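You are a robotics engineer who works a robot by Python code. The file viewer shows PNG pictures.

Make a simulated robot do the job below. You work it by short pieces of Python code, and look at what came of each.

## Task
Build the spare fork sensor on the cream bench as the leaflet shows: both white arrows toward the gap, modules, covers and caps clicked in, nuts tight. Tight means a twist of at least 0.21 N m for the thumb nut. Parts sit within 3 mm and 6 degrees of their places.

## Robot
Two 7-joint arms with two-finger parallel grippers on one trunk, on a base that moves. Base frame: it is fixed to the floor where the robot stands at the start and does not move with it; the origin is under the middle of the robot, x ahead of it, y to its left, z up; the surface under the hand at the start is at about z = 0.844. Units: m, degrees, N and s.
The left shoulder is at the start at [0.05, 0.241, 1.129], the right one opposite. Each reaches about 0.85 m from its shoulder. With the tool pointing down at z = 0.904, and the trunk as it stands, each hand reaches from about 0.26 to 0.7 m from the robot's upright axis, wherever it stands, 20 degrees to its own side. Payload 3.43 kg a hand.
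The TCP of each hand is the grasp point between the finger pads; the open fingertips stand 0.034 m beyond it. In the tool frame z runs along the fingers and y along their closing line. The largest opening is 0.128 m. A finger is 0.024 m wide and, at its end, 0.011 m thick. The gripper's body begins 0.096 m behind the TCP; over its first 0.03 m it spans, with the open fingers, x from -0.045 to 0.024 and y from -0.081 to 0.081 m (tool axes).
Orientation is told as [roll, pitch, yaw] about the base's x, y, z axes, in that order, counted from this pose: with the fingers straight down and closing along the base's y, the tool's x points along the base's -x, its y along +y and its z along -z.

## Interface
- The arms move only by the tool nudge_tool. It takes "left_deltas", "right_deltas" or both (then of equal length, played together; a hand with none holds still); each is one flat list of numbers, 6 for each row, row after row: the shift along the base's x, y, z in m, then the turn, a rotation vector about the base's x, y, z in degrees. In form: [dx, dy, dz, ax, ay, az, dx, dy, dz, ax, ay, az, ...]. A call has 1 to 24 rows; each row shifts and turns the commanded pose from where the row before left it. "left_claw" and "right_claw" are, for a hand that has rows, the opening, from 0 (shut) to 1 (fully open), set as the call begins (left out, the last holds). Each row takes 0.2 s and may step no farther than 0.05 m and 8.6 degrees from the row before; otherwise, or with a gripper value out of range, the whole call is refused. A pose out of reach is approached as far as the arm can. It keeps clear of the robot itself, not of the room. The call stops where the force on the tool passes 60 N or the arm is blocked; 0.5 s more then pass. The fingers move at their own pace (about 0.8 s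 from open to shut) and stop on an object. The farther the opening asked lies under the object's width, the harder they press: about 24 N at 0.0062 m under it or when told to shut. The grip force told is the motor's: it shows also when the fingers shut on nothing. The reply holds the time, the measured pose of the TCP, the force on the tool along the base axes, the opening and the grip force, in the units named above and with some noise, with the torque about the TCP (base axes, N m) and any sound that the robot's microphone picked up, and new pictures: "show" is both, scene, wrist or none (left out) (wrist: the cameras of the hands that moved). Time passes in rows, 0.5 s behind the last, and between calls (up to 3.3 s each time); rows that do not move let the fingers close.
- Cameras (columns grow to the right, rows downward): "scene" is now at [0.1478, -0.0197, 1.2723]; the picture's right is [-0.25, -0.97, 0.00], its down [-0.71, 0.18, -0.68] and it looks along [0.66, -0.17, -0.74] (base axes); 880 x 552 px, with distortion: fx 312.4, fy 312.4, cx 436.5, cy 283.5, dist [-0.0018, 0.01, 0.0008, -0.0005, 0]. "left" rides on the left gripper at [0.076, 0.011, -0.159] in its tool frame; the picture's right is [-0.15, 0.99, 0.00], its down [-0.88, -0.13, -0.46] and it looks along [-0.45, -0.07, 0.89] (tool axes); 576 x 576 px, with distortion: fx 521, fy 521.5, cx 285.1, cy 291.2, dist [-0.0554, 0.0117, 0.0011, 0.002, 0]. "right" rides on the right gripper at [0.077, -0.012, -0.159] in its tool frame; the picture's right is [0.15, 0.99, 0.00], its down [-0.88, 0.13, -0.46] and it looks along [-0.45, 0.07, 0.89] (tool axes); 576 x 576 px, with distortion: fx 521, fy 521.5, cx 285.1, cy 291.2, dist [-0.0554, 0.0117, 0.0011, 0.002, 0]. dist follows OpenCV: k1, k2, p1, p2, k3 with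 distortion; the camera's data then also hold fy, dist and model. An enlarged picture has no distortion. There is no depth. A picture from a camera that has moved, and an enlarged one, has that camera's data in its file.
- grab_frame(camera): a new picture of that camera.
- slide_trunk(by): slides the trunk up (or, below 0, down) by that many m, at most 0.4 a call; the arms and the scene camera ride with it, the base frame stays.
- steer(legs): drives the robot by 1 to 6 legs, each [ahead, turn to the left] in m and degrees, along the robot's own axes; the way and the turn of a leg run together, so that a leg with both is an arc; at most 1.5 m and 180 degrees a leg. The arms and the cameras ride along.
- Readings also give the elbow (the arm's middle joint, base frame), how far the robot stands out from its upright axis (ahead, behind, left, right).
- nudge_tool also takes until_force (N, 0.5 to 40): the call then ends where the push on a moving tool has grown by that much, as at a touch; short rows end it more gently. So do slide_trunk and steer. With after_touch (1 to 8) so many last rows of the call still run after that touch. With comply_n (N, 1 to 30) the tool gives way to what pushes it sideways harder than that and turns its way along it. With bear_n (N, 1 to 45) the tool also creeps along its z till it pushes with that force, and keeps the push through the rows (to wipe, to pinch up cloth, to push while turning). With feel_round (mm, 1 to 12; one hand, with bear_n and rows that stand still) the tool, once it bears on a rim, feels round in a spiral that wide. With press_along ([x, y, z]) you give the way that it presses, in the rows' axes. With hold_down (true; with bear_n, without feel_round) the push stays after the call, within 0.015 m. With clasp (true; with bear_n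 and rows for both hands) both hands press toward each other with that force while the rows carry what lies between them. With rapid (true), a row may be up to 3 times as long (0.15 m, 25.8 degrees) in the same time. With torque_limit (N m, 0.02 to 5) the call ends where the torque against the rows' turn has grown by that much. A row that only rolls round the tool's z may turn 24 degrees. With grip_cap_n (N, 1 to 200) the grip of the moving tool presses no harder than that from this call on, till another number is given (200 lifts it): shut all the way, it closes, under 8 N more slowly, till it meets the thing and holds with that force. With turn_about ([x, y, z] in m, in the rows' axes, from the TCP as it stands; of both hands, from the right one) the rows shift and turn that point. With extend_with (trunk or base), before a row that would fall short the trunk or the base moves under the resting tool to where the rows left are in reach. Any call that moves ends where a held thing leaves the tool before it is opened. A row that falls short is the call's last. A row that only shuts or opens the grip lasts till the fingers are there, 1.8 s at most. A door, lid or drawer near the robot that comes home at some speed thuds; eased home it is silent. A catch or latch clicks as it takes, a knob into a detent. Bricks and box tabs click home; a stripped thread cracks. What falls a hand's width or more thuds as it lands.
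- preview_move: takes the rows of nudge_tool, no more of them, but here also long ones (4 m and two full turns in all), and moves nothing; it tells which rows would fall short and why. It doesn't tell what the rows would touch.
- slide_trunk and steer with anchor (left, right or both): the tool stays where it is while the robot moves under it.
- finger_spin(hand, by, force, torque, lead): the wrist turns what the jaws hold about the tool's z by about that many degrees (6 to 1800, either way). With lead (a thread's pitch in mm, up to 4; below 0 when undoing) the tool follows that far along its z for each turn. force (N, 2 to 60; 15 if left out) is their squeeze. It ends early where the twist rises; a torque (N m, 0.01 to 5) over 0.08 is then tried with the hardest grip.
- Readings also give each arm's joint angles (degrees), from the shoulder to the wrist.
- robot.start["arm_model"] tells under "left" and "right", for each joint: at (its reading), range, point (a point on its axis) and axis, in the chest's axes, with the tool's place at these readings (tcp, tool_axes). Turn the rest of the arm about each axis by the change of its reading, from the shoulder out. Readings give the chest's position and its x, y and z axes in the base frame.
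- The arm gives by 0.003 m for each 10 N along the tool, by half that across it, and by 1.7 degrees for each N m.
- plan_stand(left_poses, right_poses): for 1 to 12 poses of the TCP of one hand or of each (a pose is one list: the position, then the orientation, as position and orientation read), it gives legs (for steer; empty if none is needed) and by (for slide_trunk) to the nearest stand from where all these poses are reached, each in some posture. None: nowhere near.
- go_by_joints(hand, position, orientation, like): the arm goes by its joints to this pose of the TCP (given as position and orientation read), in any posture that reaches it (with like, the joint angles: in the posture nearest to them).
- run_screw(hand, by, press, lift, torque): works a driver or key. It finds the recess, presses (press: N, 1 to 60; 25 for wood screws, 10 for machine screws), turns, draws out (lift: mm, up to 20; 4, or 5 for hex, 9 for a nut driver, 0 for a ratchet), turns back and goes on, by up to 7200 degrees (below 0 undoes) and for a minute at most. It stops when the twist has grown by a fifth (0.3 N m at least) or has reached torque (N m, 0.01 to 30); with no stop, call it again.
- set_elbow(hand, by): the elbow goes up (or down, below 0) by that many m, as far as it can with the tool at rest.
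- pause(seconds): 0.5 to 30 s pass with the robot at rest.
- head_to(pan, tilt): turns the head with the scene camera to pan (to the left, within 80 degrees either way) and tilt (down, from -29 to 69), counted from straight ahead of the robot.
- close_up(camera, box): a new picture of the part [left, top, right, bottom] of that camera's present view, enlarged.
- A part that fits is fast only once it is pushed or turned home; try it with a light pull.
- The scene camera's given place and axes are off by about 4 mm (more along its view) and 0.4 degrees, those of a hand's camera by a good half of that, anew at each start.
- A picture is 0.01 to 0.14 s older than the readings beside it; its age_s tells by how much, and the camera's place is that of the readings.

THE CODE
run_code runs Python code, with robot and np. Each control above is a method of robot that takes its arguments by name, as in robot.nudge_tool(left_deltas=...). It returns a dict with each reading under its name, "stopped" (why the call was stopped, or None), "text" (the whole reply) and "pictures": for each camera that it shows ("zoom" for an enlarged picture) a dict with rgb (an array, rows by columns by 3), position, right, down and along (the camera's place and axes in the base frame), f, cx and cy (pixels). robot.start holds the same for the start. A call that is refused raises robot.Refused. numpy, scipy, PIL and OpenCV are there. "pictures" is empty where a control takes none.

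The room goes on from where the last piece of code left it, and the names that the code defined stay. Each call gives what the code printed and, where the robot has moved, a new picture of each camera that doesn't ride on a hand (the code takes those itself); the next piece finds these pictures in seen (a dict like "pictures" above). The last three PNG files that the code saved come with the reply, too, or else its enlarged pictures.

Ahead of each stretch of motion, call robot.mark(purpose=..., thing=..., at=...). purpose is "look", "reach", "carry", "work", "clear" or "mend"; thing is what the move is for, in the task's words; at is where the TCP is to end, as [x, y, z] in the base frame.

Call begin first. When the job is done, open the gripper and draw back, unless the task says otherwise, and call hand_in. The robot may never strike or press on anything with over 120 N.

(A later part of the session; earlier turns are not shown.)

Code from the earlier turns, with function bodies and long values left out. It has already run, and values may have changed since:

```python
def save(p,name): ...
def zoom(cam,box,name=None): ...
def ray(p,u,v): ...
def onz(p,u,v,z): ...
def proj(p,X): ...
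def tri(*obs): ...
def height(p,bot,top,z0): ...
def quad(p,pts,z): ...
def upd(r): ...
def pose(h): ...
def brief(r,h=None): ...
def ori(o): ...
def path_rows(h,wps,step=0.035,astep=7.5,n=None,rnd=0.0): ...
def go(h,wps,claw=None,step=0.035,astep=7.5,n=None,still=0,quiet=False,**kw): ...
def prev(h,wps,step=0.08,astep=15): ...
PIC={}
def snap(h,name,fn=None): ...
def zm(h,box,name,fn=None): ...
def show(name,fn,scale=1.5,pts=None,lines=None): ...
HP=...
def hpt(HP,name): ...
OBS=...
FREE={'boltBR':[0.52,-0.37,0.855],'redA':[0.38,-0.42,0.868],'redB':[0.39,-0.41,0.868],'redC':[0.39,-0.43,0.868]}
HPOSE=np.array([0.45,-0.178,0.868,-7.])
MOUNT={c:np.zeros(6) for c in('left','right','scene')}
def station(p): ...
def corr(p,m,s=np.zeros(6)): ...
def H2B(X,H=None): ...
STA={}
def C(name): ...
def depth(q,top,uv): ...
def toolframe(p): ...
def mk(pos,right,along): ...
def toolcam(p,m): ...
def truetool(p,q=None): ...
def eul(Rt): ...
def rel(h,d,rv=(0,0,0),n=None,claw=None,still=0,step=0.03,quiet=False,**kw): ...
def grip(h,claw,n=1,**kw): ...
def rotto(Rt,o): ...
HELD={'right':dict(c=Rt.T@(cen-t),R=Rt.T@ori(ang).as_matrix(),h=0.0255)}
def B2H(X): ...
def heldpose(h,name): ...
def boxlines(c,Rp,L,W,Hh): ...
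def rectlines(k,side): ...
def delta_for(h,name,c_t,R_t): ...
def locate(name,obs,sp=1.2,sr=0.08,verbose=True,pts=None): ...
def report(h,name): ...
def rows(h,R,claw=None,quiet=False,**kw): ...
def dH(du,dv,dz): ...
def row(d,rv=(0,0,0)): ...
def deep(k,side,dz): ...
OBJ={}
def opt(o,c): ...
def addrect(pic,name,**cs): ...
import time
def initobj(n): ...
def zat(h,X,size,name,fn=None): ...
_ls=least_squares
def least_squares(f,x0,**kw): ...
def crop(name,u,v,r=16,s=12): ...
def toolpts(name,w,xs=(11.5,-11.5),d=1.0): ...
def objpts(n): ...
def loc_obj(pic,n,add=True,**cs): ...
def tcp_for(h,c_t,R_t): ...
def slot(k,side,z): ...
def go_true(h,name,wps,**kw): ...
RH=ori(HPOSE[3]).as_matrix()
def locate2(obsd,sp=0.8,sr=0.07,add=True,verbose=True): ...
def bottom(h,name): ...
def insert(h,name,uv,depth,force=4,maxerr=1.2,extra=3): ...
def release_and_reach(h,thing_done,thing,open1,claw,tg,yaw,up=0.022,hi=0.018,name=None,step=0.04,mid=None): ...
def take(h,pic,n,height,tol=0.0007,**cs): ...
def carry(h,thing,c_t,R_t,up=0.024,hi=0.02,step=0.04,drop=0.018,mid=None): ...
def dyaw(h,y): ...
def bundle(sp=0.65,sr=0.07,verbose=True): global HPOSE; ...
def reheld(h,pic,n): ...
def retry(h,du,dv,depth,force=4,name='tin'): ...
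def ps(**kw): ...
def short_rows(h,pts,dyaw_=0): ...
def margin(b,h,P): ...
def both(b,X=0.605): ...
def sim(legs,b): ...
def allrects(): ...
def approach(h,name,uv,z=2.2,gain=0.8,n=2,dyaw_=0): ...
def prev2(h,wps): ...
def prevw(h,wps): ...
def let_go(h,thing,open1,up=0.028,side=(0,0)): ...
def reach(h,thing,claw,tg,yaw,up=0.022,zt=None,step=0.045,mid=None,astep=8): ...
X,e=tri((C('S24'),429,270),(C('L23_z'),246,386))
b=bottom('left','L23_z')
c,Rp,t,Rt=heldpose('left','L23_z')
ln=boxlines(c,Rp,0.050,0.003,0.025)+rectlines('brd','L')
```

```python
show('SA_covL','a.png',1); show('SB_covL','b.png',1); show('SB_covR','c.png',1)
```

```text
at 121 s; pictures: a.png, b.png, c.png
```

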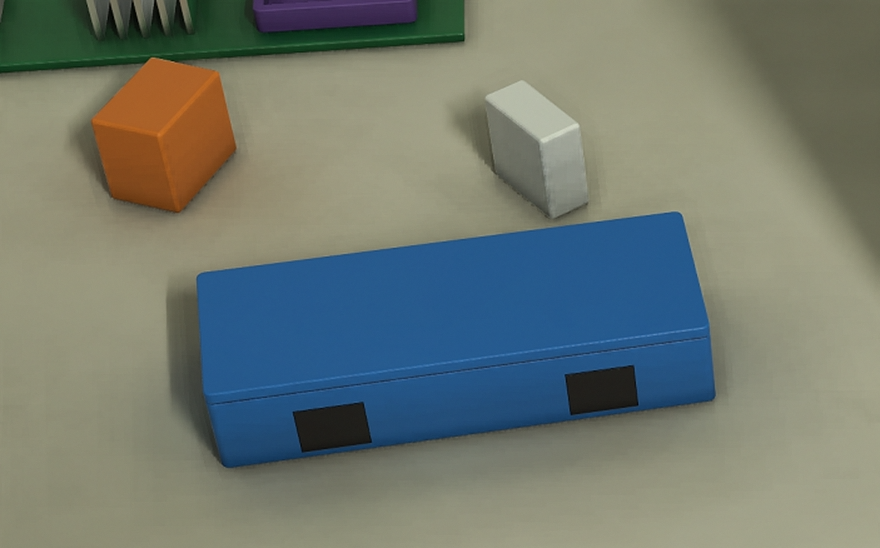

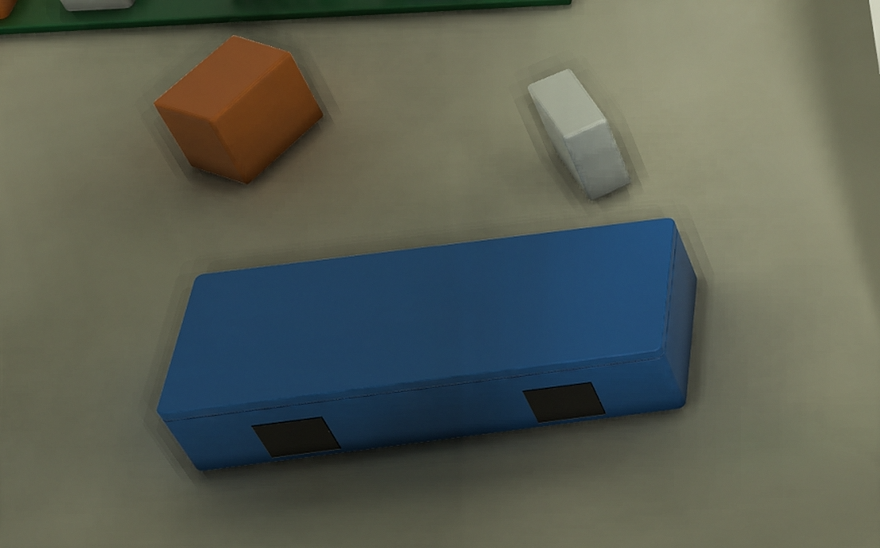

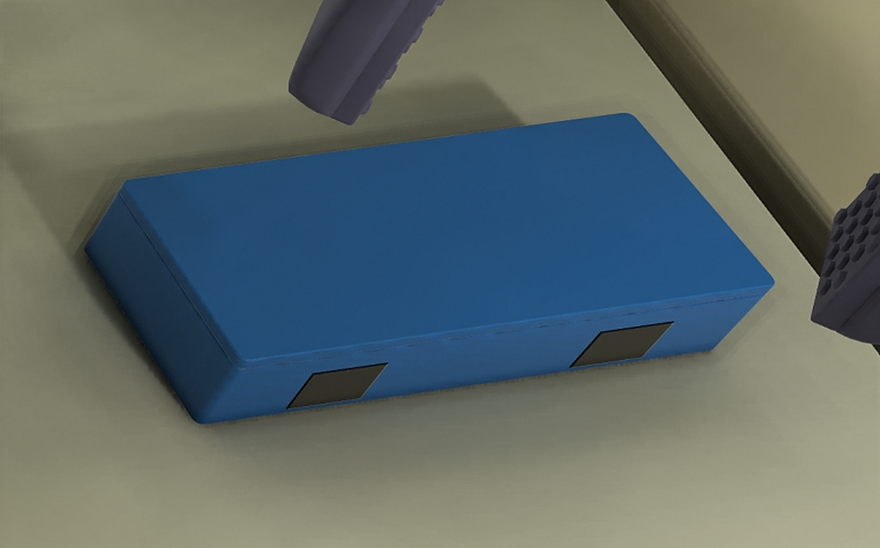

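```python
addrect('SA_covL','covL',fr=(204,396),br=(711,326),bl=(682,210),fl=(196,273))
addrect('SB_covL','covL',fr=(156,414),br=(664,351),bl=(675,217),fl=(197,274))
addrect('SB_covR','covR',fr=(244,364),br=(777,285),bl=(631,111),fl=(122,180))
addrect('S_right','covR',fr=(394,156),br=(613,121),bl=(543,63),fl=(335,93))
addrect('SA_covL','org',fl=(92,122),fr=(160,137),br=(221,71),bl=(152,57))
addrect('SB_covL','org',fl=(153,102),fr=(214,122),br=(293,53),bl=(233,35))
addrect('SA_covL','wht',fl=(542,142),fr=(580,125),br=(524,80),bl=(485,97))
addrect('SB_covL','wht',fl=(566,139),fr=(608,121),br=(570,68),bl=(527,85))
OBS['SB_right']={'main.0.br':(330,52),'main.0.fr':(342,146),'term.0.bl':(359,63),'term.0.br':(402,60),'term.0.fr':(413,124),'term.0.fl':(369,128),'stud.R.t':(464,33),'b2A':(526,377),'b2B':(551,349),'b2C':(562,399)}
OBS['SB_left']={'main.0.bl':(572,52),'main.0.fl':(553,147),'stud.L.t':(400,54),'r2A':(334,414),'r2B':(293,445),'r2C':(309,391)}
for n in('covL','covR','org','wht'): initobj(n)
t0=time.time(); bundle(); print(time.time()-t0)
zH=HPOSE[2]
for n,pts in dict(R16_z=[(183,33),(160,210)],R1_prong=[(85,178),(347,43)],R1_back=[(76,256),(289,170)],L13_b=[(155,117),(251,394)],L6_b=[(229,200),(313,447)],L6_z=[(499,139)],L14_z=[(520,294),(491,0)],L13_z=[(502,292)],R6_z=[(21,22),(418,75)]).items():
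    print(n,[ (B2H(onz(C(n),u,v,zH))*1000)[:2].round(2) for u,v in pts])
print('ribs at z=3')
for n,pts in dict(R16_z=[(207,85),(205,112),(552,131),(550,161)],L13_b=[(192,138),(215,133),(270,378),(290,375)],R1_prong=[(116,198),(127,218),(332,88),(342,108)],R1_back=[(75,218),(82,231),(251,142),(258,155)]).items():
    print(n,[ (B2H(onz(C(n),u,v,zH+0.0025))*1000)[:2].round(2) for u,v in pts])
```

```text
{'S_right': 1.27, 'L2_z': 1.07, 'L1_z': 1.12, 'L2_y': 2.61, 'L10_b': 1.26}
H [ 0.4422 -0.1826  0.8615 -6.7944]
{'left': array([ 0.7615, -0.2722,  0.7639, -0.5059,  0.0877,  0.0083]), 'right': array([ 2.5713, -0.5075,  4.3675,  0.23  , -0.0591,  0.1272]), 'scene': array([ 2.667 ,  1.1394,  0.0546, -0.517 ,  0.2589, -0.2164])}
lens1 [435.12 321.94 868.9   -6.79  20.     4.75]
lens2 [429.91 278.35 868.91  -6.75  20.03   4.64]
ap1 [424.68 234.74 868.89  -6.4   30.     3.79]
ap2 [419.65 191.05 868.87  -6.64  29.98   3.76]
brd1 [414.43 147.28 868.83  -6.9   50.     2.95]
brd2 [409.09 103.45 868.39  -6.85  50.     2.9 ]
blk [ 349.5  -534.93  865.06   60.51   23.93   14.91]
covL [694.83 -31.04 860.59 -91.45 115.2   45.85]
covR [ 521.84 -624.16  859.92  -92.24  115.42   45.95]
org [792.57  31.   862.17 -32.9   29.68  19.86]
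wht [763.78 -59.79 862.25  25.8   25.75  11.55]
15.874245643615723
R16_z [array([ -89.71, -168.96]), array([ -69.23, -169.19])]
R1_prong [array([ -89.74, -169.08]), array([ -89.51, -122.42])]
R1_back [array([  28.23, -169.38]), array([  29.28, -123.01])]
L13_b [array([  28.3 , -168.84]), array([  28.72, -123.25])]
L6_b [array([ 28.34, 123.59]), array([ 29.06, 168.95])]
L6_z [array([-89.9, 123.6])]
L14_z [array([ -89.72, -123.2 ]), array([ -89.52, -158.58])]
L13_z [array([ -89.95, -123.39])]
R6_z [array([-89.89, 123.55]), array([-90.28, 168.99])]
ribs at z=3
R16_z [array([ -85.01, -165.61]), array([ -81.99, -165.46]), array([ -85.43, -126.93]), array([ -82.04, -126.44])]
L13_b [array([  22.79, -165.55]), array([  19.2 , -165.78]), array([  23.6 , -126.52]), array([  20.28, -126.57])]
R1_prong [array([ -85.08, -165.51]), array([ -81.86, -165.38]), array([ -84.84, -127.13]), array([ -81.75, -126.98])]
R1_back [array([  20.21, -165.46]), array([  23.22, -165.39]), array([  20.31, -127.37]), array([  23.26, -127.16])]
at 121 s; pictures: none, as the robot has not moved
```

```python
LF={}
for k,a,b in[('TL',(425.5,77),(326,112)),('TR',(640.5,68.5),(601.5,102)),('BL',(437.5,243),(353.5,305.5)),('BR',(623,224.5),(583,287))]:
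    LF[k],e=tri((C('S0'),*a),(C('SB'),*b)); print(k,LF[k],e)
def cambox(name,ex=(0.024,0.024,0.03),off=0.0):
    q=C(name); c=q['position']; s=1 if PIC[name]['cam']=='right' else -1
    K=[c+q['right']*(a*ex[0]+s*0.009)+q['down']*b*ex[1]-q['along']*z*ex[2] for z in(0,1) for a,b in((1,1),(1,-1),(-1,-1),(-1,1))]
    return [(K[i],K[(i+1)%4]) for i in range(4)]+[(K[4+i],K[4+(i+1)%4]) for i in range(4)]+[(K[i],K[4+i]) for i in range(4)]
snap('right','R19'); snap('scene','S26')
show(C('S26'),'a.png',1.3,lines=cambox('R19')+cambox('L24_z_in')); show(C('S21'),'b.png',1,lines=cambox('L20_z')); save(PIC['R19'],'c.png')
```

```text
TL [ 0.7822 -0.1642  1.1046] [0.75, 0.75]
TR [ 0.755  -0.5926  1.1001] [1.26, 1.26]
BL [ 0.6302 -0.1496  0.8443] [0.28, 0.28]
BR [ 0.5861 -0.5619  0.8493] [0.48, 0.48]
at 121 s; pictures: a.png, b.png, c.png
```

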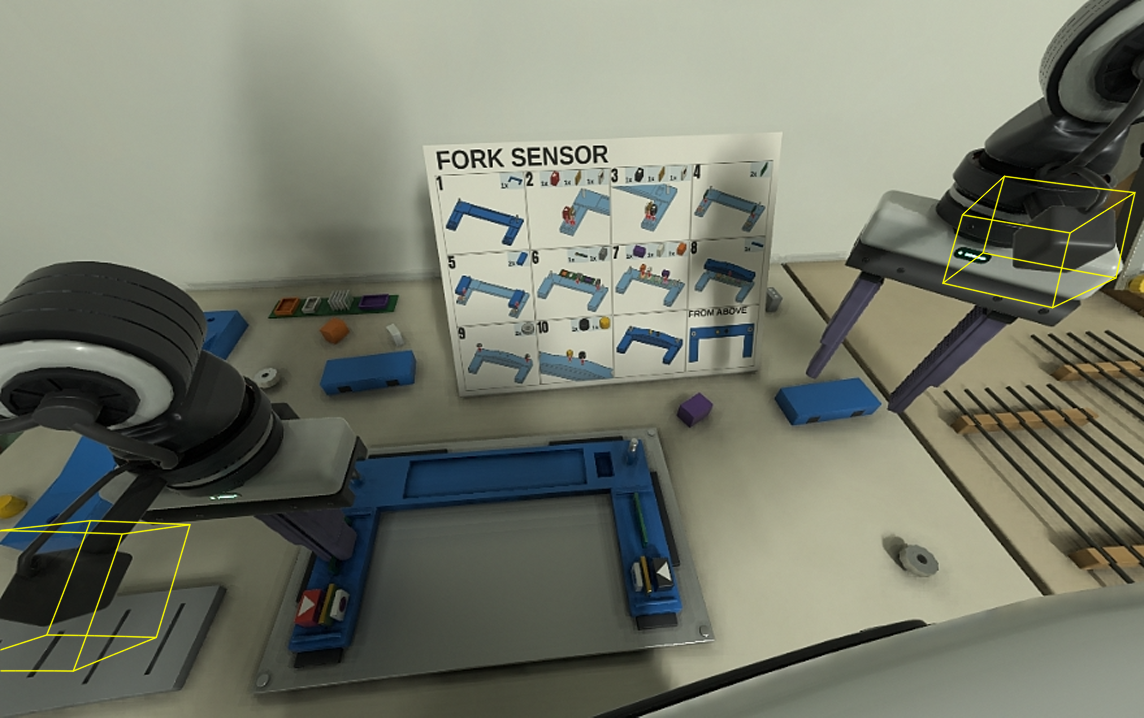

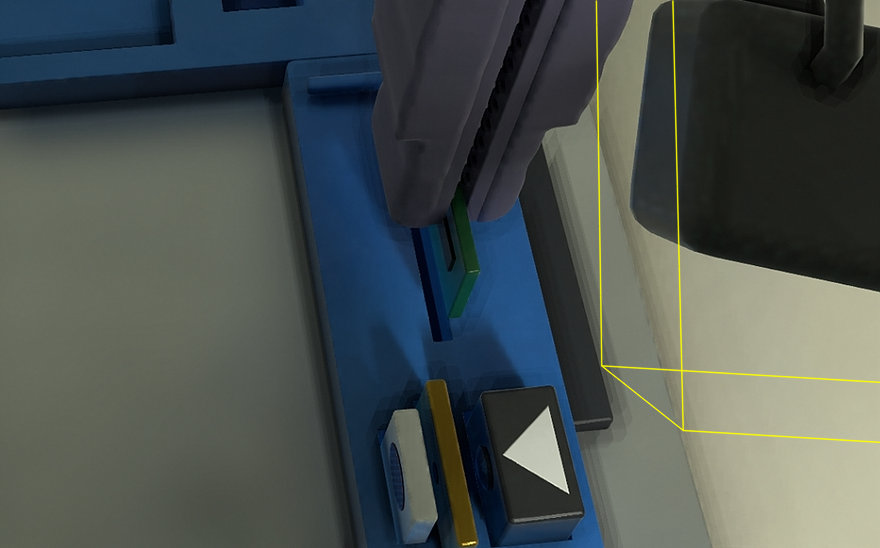

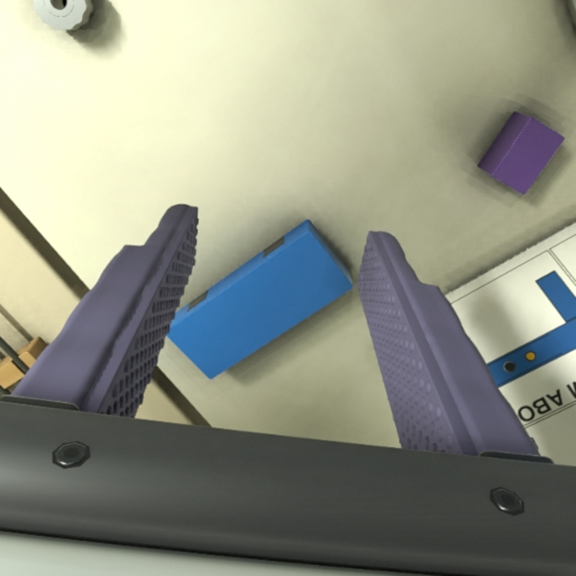

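```python
o=OBJ['covL']; tg=o[:3]/1000+[0,0,0.034-0.013]
print(prevw('left',[(pose('left')[0]+[0,0,0.06],None),(tg+[0,0,0.07],88.55),(tg,88.55),(tg+[0,0,0.08],88.55),(H2B([-0.031,0.146,0.09]),-6.8),(H2B([-0.031,0.146,0.04]),-6.8)]))
let_go('left','second green board',0.14,up=0.035)
reach('left','left prong cover',0.49,tg,88.55,zt=0.965,up=0.03)
snap('left','L25','a.png'); zm('scene',[235,240,335,315],'S27','b.png'); zm('scene',[220,390,300,490],'S28','c.png')
```

```text
every row is in reach
left p [0.6952, -0.0312, 0.879] o [0.3, 0.2, 88.6] F [0.4, -0.5, -0.4] T [0.04, 0.02, -0.04] w 0.0635 g 0.0 q [95.5, 21.0, -103.7, 64.6, -79.9, 81.8, -51.6]
t 125.8 stopped: None ["left joints allow a turn about the tool's z of: [120.0, -230.0]"]
at 126 s; pictures: scene, a.png, b.png, c.png
```

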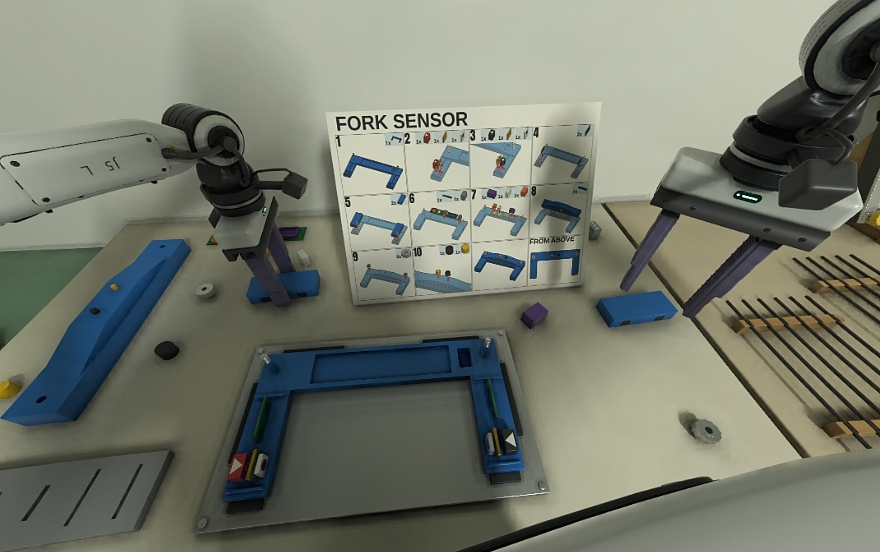

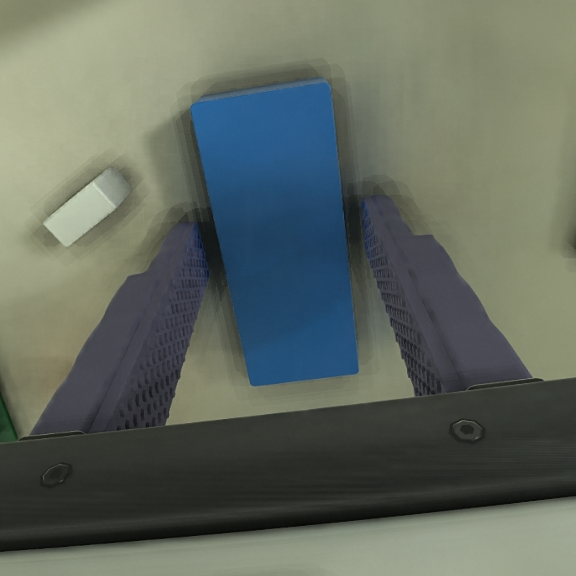

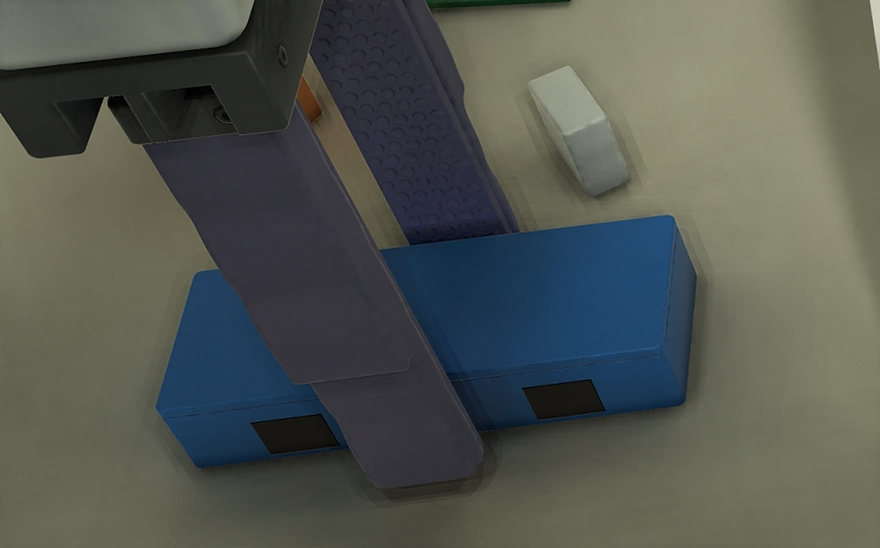

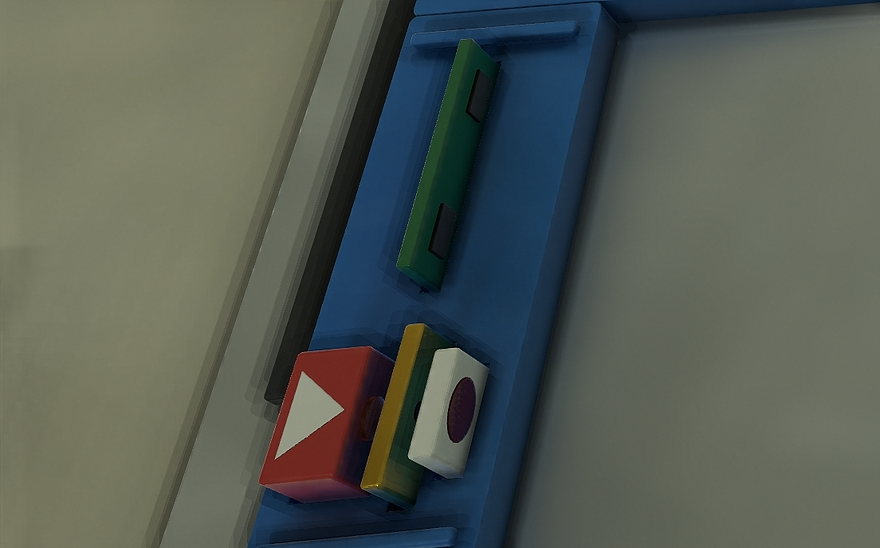

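```python
zm('left',[20,150,150,280],'L25_w')
grip('left',0)
zm('left',[175,45,355,225],'L26_a','a.png'); zm('left',[225,280,385,440],'L26_b','b.png'); show('L25_w','c.png',1)
```

```text
left p [0.6954, -0.0311, 0.879] o [0.2, 0.2, 88.6] F [0.1, -0.4, -0.4] T [0.01, -0.01, 0.01] w 0.0453 g 23.9 q [95.5, 21.1, -103.7, 64.7, -80.0, 81.7, -51.5]
t 127.1 stopped: None ["left joints allow a turn about the tool's z of: [120.0, -230.0]"]
at 127 s; pictures: scene, a.png, b.png, c.png
```

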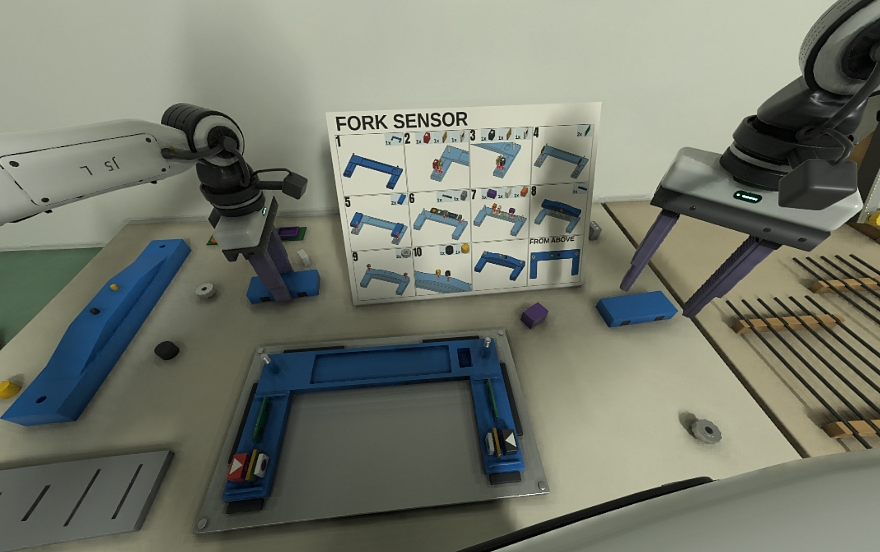

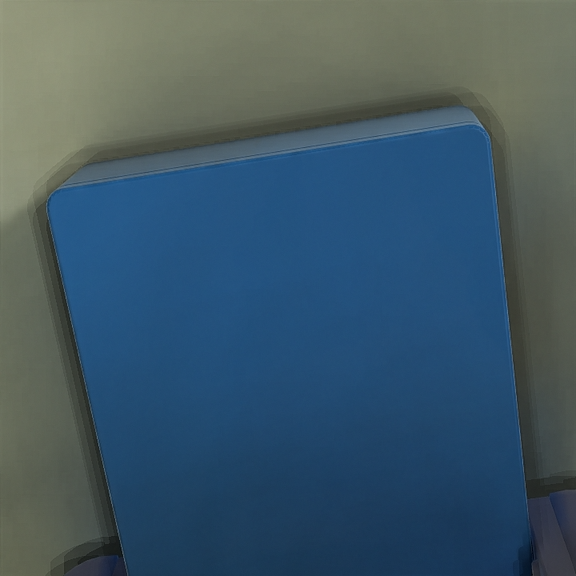

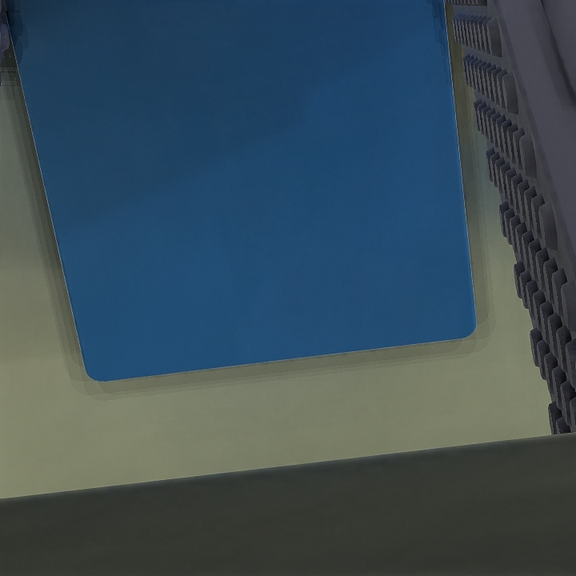

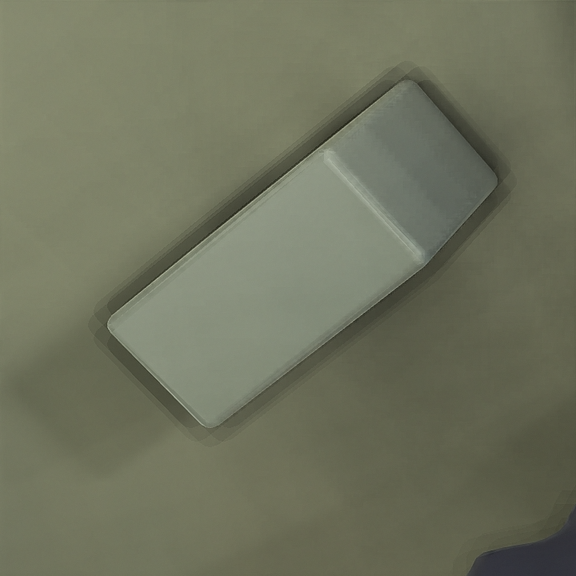

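```python
def fit_held(h,obs,z0,L0,W0,yaw0,sL=1.0,sW=0.1,sz=0.8):
    """obs: list of (picture, corner, uv); rectangle level in the world at the moment of the picture"""
    def f(x):
        r=[(proj(C(n),opt(x,c))[0]-uv)/1.5 for n,c,uv in obs]
        return np.r_[np.concatenate(r),(x[2]-z0)/sz,(x[4]-L0)/sL,(x[5]-W0)/sW]
    P=np.mean([onz(C(n),*uv,z0/1000) for n,c,uv in obs],0)*1000
    r=_ls(f,np.r_[P,yaw0,L0,W0]); x=r.x; t,Rt=truetool(PIC[obs[0][0]])
    c=Rt.T@(x[:3]/1000-t); print('rect',x.round(2),'res',(r.fun*1.5).round(1)[:-3],'in tool',(c*1000).round(2),'tool',eul(Rt).round(2))
    return x,c,Rt.T@ori(x[3]).as_matrix()
addrect('L25_w','wht',fr=(326,146),fl=(428,263),bl=(208,432),br=(103,324))
x,c,Rr=fit_held('left',[('L26_a','bl',(44,190)),('L26_a','br',(490,121)),('L26_b','fl',(89,383)),('L26_b','fr',(477,337))],860.5,115.3,46,-91.45)
HELD['left']=dict(c=c,R=Rr,h=0.0207)
# more fixed marks round the left prong
print(tri((C('R5'),373,130.5),(C('L6'),388.5,299),(C('S_fork'),52,474)))
```

```text
rect [694.34 -30.03 861.01 -91.51 115.77  46.02] res [ 0.8  0.1 -0.6 -0.1 -0.3  0.2  0.1 -0.3] in tool [-1.2  -0.07 18.87] tool [ 0.19  0.21 88.69]
(array([0.3583, 0.0157, 0.8499]), [0.14, 0.56, 0.55])
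at 127 s; pictures: none, as the robot has not moved
```

```python
FREE['boltFL']=np.array([0.3583,0.0157,0.8499]); OBS['S_fork']['boltFL']=(52,474); OBS['R5']={'boltFL':(373,130.5)}; OBS['L6']={'boltFL':(388.5,299)}
UC=-30.8; VC=146.07
RH180=ori(HPOSE[3]+180).as_matrix()
tg,e=tcp_for('left',H2B([UC/1000,VC/1000,0.0207+0.022]),RH180); print(tg,e)
p0=toolframe(snap('left','_tmp'))[0]
robot.mark(purpose='carry',thing='left prong cover',at=list(tg-[0,0,0.022]))
go_true('left','_tmp',[(p0+[0,0,0.03],None),(p0+[-0.03,0,0.085],80),(np.r_[tg[:2]+[0.02,0],0.968],0),(tg+[0,0,0.025],list(e)),(tg,list(e))],step=0.04,astep=8,still=1)
snap('left','L27','a.png'); zm('left',[150,10,410,270],'L27_a','b.png'); zm('scene',[190,375,310,535],'S29','c.png')
```

```text
[ 0.4278 -0.0338  0.9231] [ 0.1854  0.2142 -6.6017]
left p [0.4297, -0.035, 0.9232] o [0.1, 0.4, -6.8] F [-0.3, 0.8, -0.2] T [0.03, 0.0, -0.01] w 0.0453 g 23.8 q [103.0, 46.6, -97.4, 133.7, -81.8, 85.5, -102.9]
t 130.9 stopped: None ["left joints allow a turn about the tool's z of: [70.0, -290.0]"]
at 131 s; pictures: scene, a.png, b.png, c.png
```

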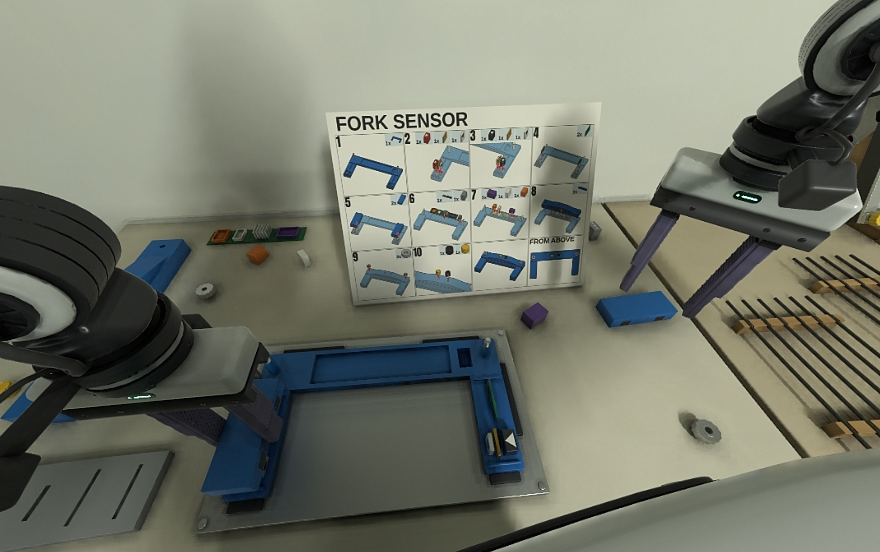

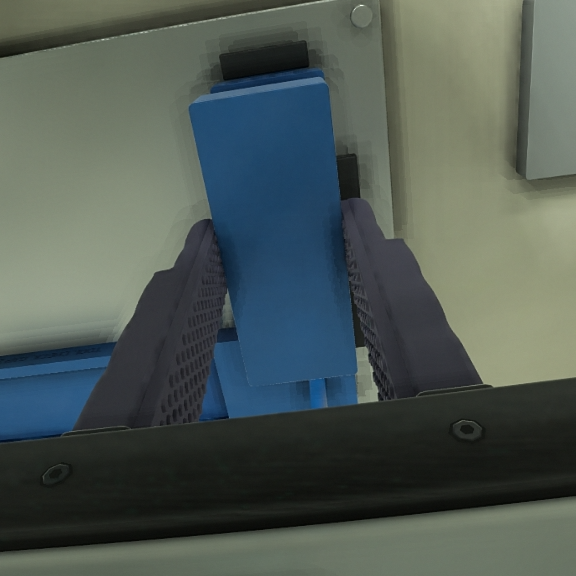

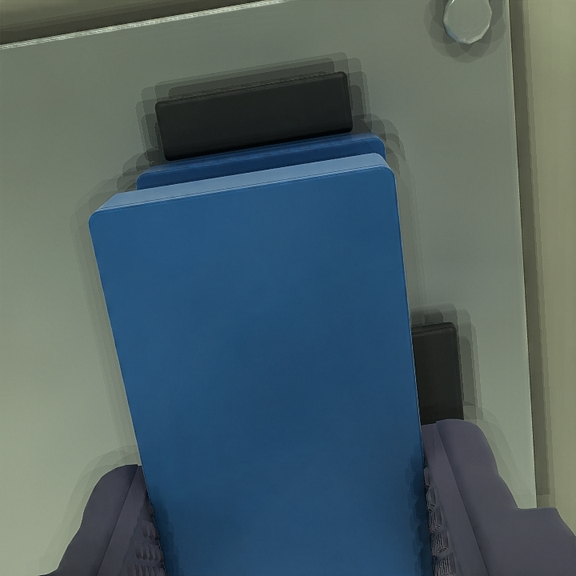

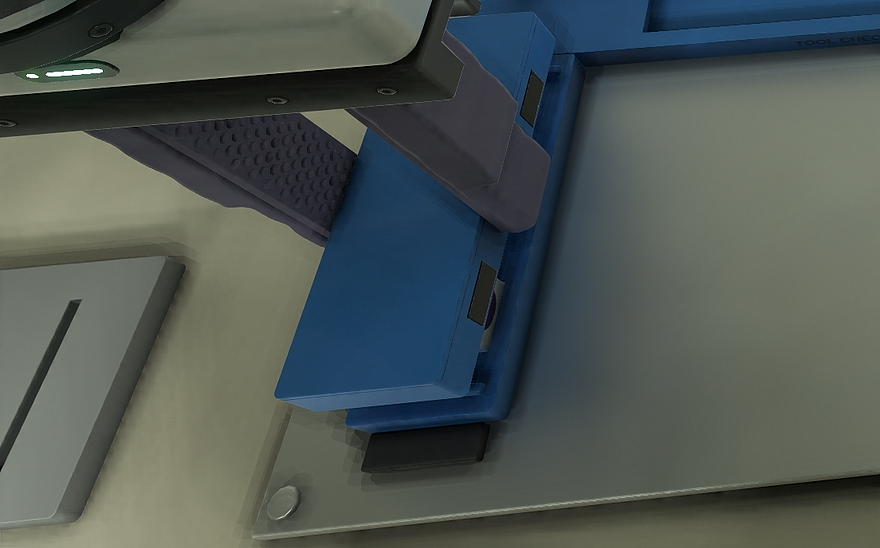

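```python
zm('left',[170,300,310,440],'L27_b','a.png'); zm('left',[300,0,420,120],'L27_c','b.png')
show('S15','c.png',1)
```

```text
at 131 s; pictures: a.png, b.png, c.png
```

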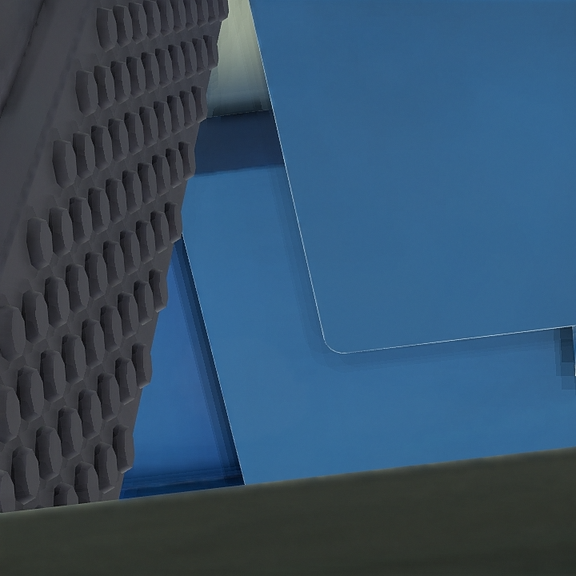

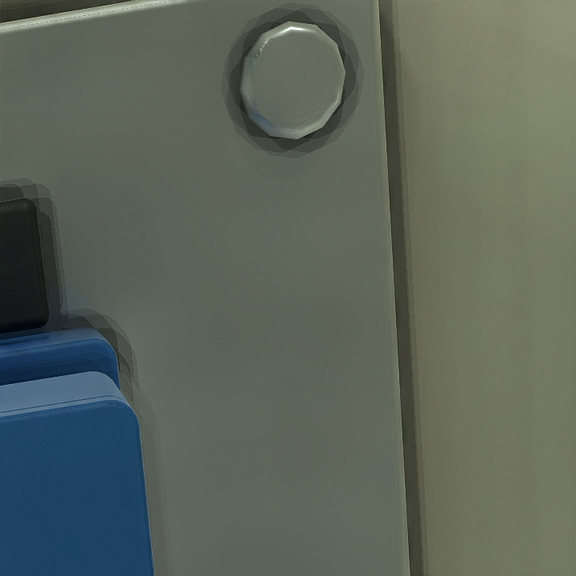

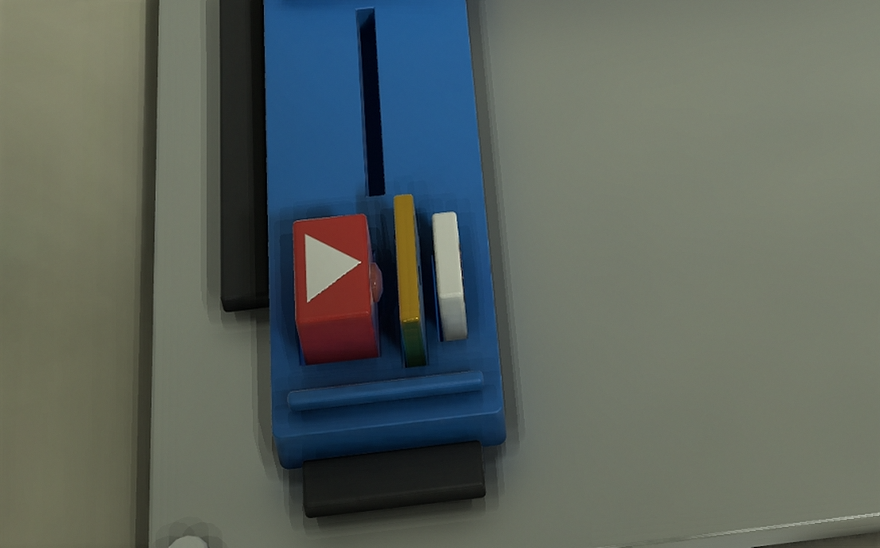

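```python
def locate3(obsd,lines,sp=0.9,sr=0.07):
    names=list(obsd)+[l[0] for l in lines]
    def X_(k): return FREE[k] if k in FREE else opt(OBJ[k.split(':')[0]],k.split(':')[1]) if ':' in k else H2B(hpt(HP,k))
    D=[(PIC[n],np.array([X_(k) for k in o]),np.array(list(o.values()),float)) for n,o in obsd.items()]
    def f(s):
        r=[((proj(corr(p,MOUNT[p['cam']],s),X)-U)/1.0).ravel() for p,X,U in D]
        for n,A,B,uv in lines:
            p=PIC[n]; a,b=proj(corr(p,MOUNT[p['cam']],s),H2B(np.array([A,B])/1000.)); d=(b-a)/np.linalg.norm(b-a); w=np.array(uv)-a
            r.append([(d[0]*w[1]-d[1]*w[0])/1.2])
        return np.r_[np.concatenate(r),s/np.r_[sp,sp,sp,sr,sr,sr]]
    r=_ls(f,np.zeros(6),loss='soft_l1',f_scale=2)
    for n in names: STA[station(PIC[n])]=r.x
    print('station',r.x.round(2),'res',r.fun[:-6].round(1))
vm=HP['main'][1]+HP['main'][3]/2
LN_main_l=([35,vm,0],[80,vm,0]); 
def LN_v(v,z=0): return ([-90,v,z],[30,v,z])
def LN_u(u,z=0): return ([u,-170,z],[u,170,z])
locate3({'L27_c':{'boltFL':(293,81)}},[('L27_b',*LN_main_l,(186,240)),('L27_b',*LN_main_l,(245,484)),('L27_c',*LN_v(169.07,-1),(118,362)),('L27_a',*LN_v(123.07,-1),(136.5,182))])
report('left','L27_a')
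locate3({'S29':{'boltFL':(283,501),'main.0.fl':(645,31)}},[])
for a,b in[((274,399),(394,165)),((440,386),(87,213))]:
    X,e=tri((C('S29'),*a),(C('L27_a'),*b)); print(B2H(X)*1000,e)
c,Rp,t,Rt=heldpose('left','L27_a'); ln=boxlines(c,Rp,0.1158,0.046,0.0207)+boxlines(H2B([-0.0306,0.14607,0]),RH,0.1184,0.046,0.0)
show(C('L27_a'),'b.png',1.5,lines=ln); show(C('S29'),'c.png',1,lines=ln)
```

```text
station [-0.2  -0.1   0.02  0.01  0.02  0.06] res [ 0.6 -0.1 -0.4  1.4 -0.8 -1. ]
tool [ 0.4269 -0.0351  0.923 ] [ 0.03  0.44 -6.65] | bottom in H [-31.67 144.6   21.96] rot in H [  0.15  -0.22 179.96]
station [-0.14  0.46 -0.51 -0.01 -0.    0.05] res [ 1.1  0.2 -2.  -0.1]
[-89.5867 167.5708  43.8734] [0.18, 0.18]
[-89.8433 121.6748  42.7807] [0.55, 0.55]
at 131 s; pictures: b.png, c.png
```

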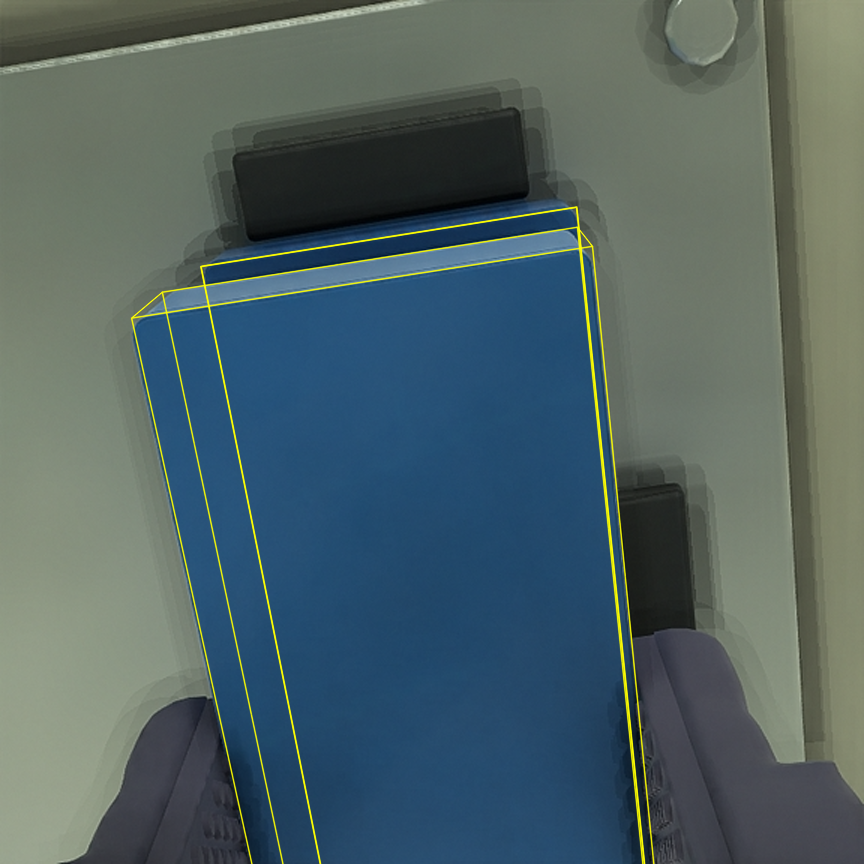

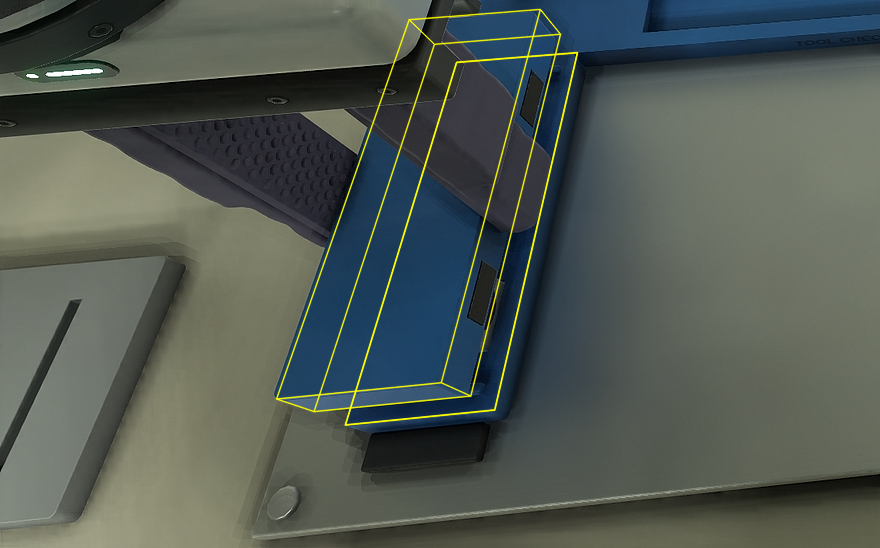

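```python
b=bottom('left','L27_a')
rows('left',[row(dH((UC-b[0])*0.85,(VC-b[1])*0.85,-3))]+[row(dH(0,0,(6+3-b[2])/3))]*3+[np.zeros(6)],until_force=4)
zm('left',[150,10,410,270],'L28_a','a.png'); zm('left',[170,300,310,440],'L28_b','b.png'); zm('left',[300,0,420,120],'L28_c','c.png'); zm('scene',[190,375,310,535],'S30')
```

```text
left p [0.4293, -0.035, 0.9098] o [0.1, 0.4, -6.8] F [0.9, -0.6, 0.3] T [0.0, -0.02, -0.02] w 0.0453 g 24.3 q [101.1, 46.5, -98.8, 133.7, -84.7, 84.4, -102.7]
t 132.1 stopped: None ["left joints allow a turn about the tool's z of: [70.0, -290.0]"]
at 132 s; pictures: scene, a.png, b.png, c.png
```

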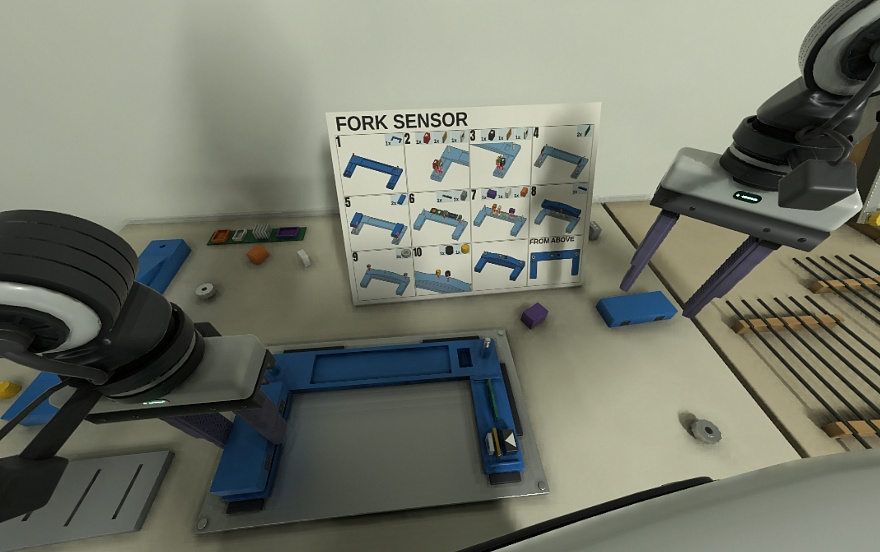

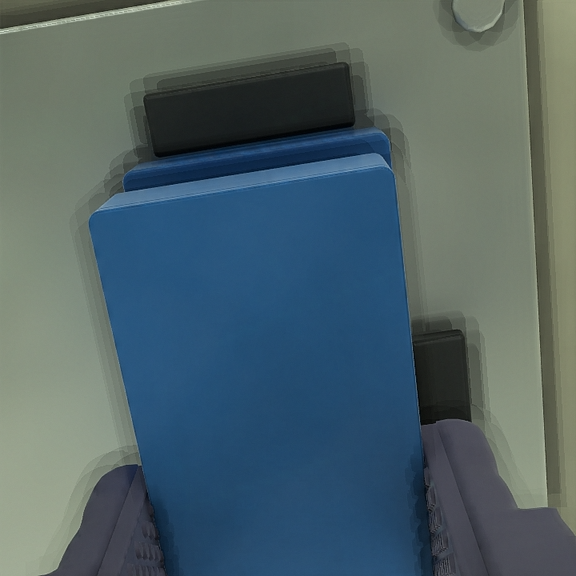

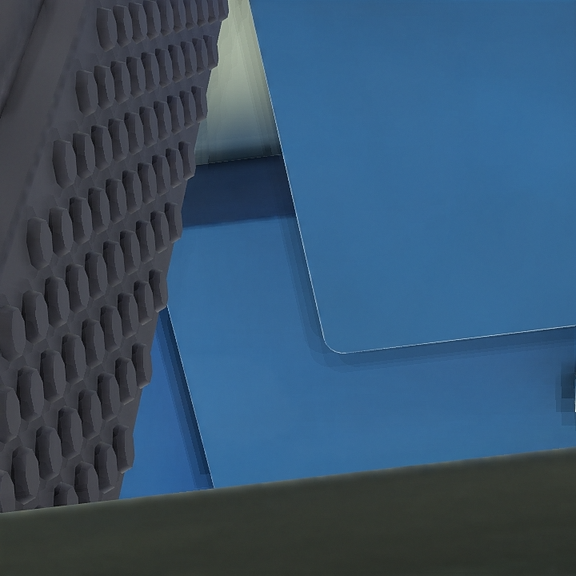

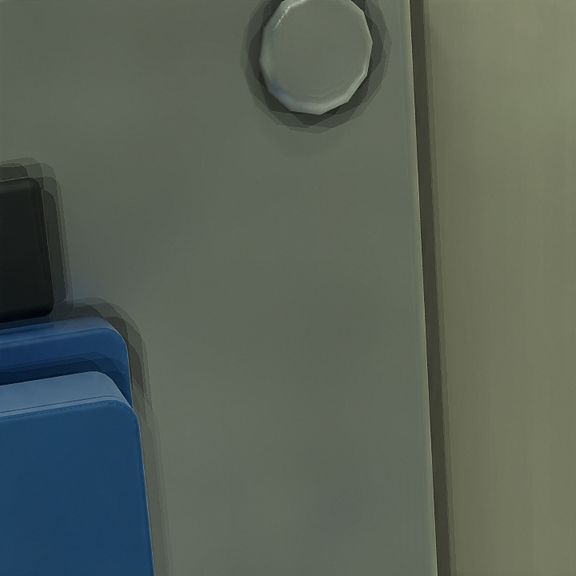

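```python
locate3({'L28_c':{'boltFL':(316.5,51.5)}},[('L28_b',*LN_main_l,(168,310)),('L28_b',*LN_main_l,(213,488)),('L28_c',*LN_v(169.07,-1),(129,355)),('L28_a',*LN_v(123.07,-1),(124,182))])
report('left','L28_a')
```

```text
station [-0.97 -1.25 -0.88 -0.    0.05  0.12] res [ 0.6 -0.1  0.3  1.1 -1.3 -1.5]
tool [ 0.4287 -0.0353  0.9083] [ 0.13  0.33 -6.53] | bottom in H [-29.79 144.69   7.18] rot in H [   0.06   -0.12 -179.93]
at 132 s; pictures: none, as the robot has not moved
```

```python
b=bottom('left','L28_a')
rows('left',[row(dH((UC-b[0]),(VC-b[1]),-2.2)),np.zeros(6)])
zm('left',[150,10,410,270],'L29_a','a.png'); zm('left',[170,300,310,440],'L29_b','b.png'); zm('left',[300,0,420,120],'L29_c','c.png')
```

```text
left p [0.428, -0.0318, 0.9048] o [0.0, 0.4, -6.8] F [-0.6, 0.0, -0.7] T [0.01, -0.03, 0.02] w 0.0453 g 24.3 q [100.7, 47.0, -99.0, 134.1, -85.3, 84.2, -102.8]
t 132.8 stopped: None ["left joints allow a turn about the tool's z of: [70.0, -290.0]"]
at 133 s; pictures: scene, a.png, b.png, c.png
```

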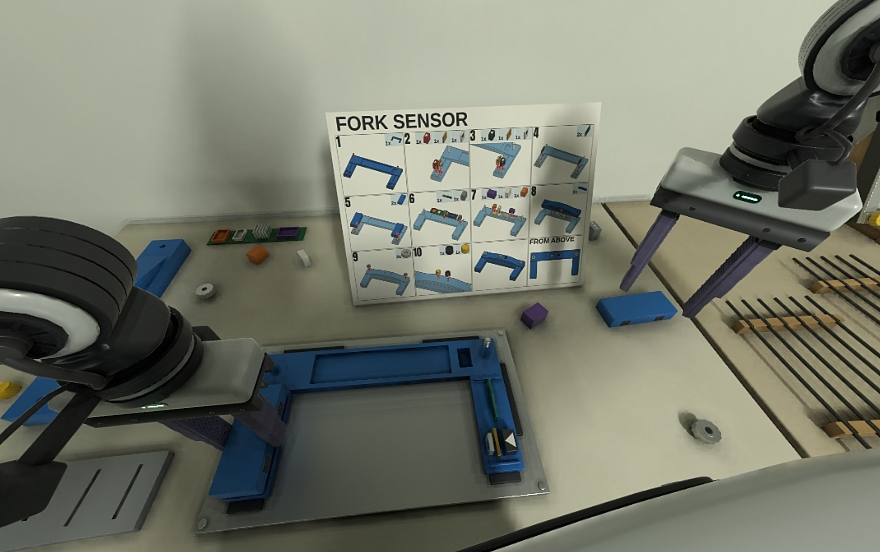

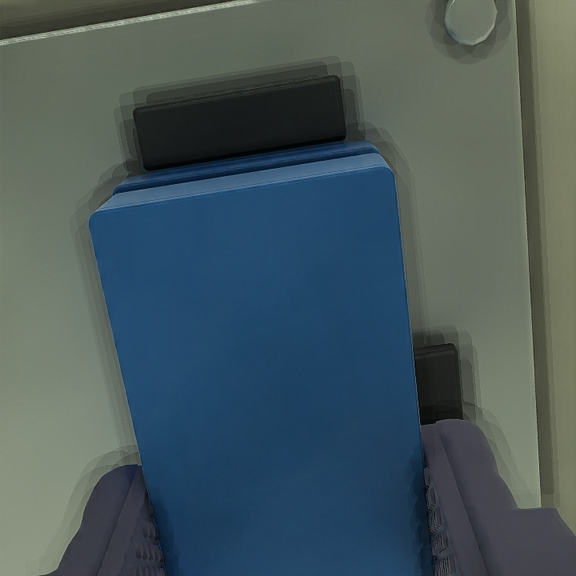

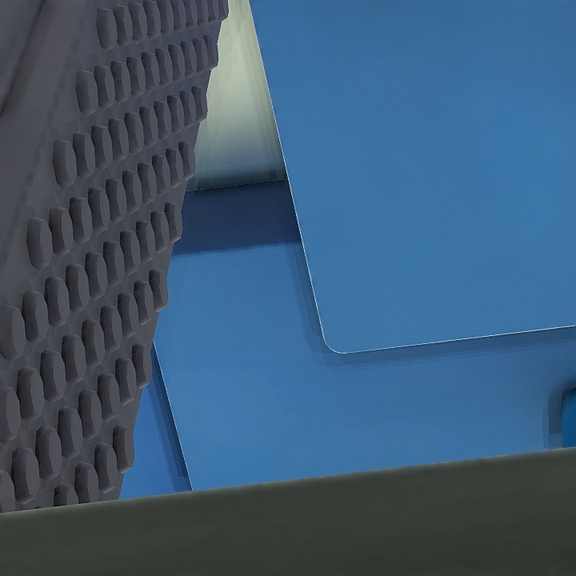

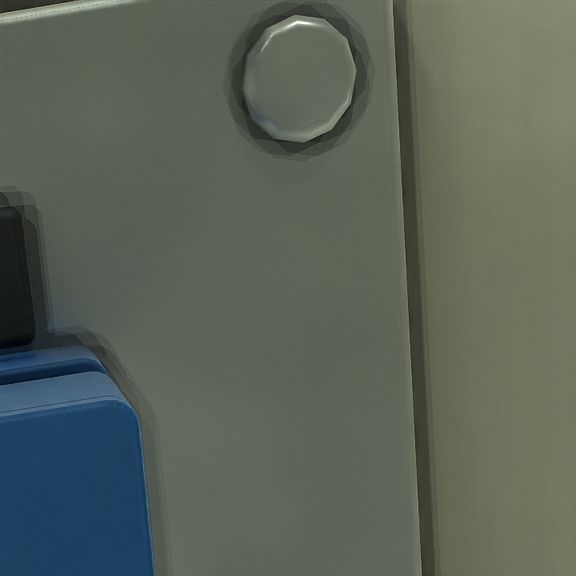

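```python
locate3({'L29_c':{'boltFL':(299.5,78.5)}},[('L29_b',*LN_main_l,(154,344)),('L29_b',*LN_main_l,(191,490))])
report('left','L29_a'); b=bottom('left','L29_a')
robot.mark(purpose='work',thing='left prong cover',at=[0.428,-0.034,0.901])
t0=toolframe(PIC['L29_a'])[0]
r=rows('left',[row(dH((UC-b[0])*0.7,(VC-b[1])*0.7,-0.5)),np.zeros(6)]+[row(dH(0,0,-1.5))]*6,until_force=5)
p=zm('left',[150,10,410,270],'L30_a','a.png'); print((toolframe(p)[0]-t0)*1000); zm('scene',[200,440,290,520],'S31','b.png')
```

```text
station [ 0.44 -0.08 -1.3   0.    0.    0.05] res [-0.2  0.1 -0.4  0.9]
tool [ 0.4273 -0.0331  0.9051] [ 0.08  0.43 -6.58] | bottom in H [-31.48 146.6    4.05] rot in H [   0.1    -0.21 -179.98]
left p [0.4282, -0.0329, 0.9002] o [0.1, 0.2, -6.6] F [0.4, -0.4, 0.3] T [0.01, -0.09, 0.02] w 0.0453 g 23.4 q [100.1, 46.8, -99.4, 134.0, -86.3, 83.9, -102.5]
t 134.8 stopped: stopped in row 8 (left hand): the force on the tool changed by as much as was asked; the commanded pose now lies on the row's line, as far along as the tool got ["left joints allow a turn about the tool's z of: [70.0, -270.0]", 'heard: snap', "stopped in row 8 (left hand): the force on the tool changed by as much as was asked; the commanded pose now lies on the row's line, as far along as the tool got"]
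[ 2.1567 -0.3617 -4.9364]
at 135 s; pictures: scene, a.png, b.png
```

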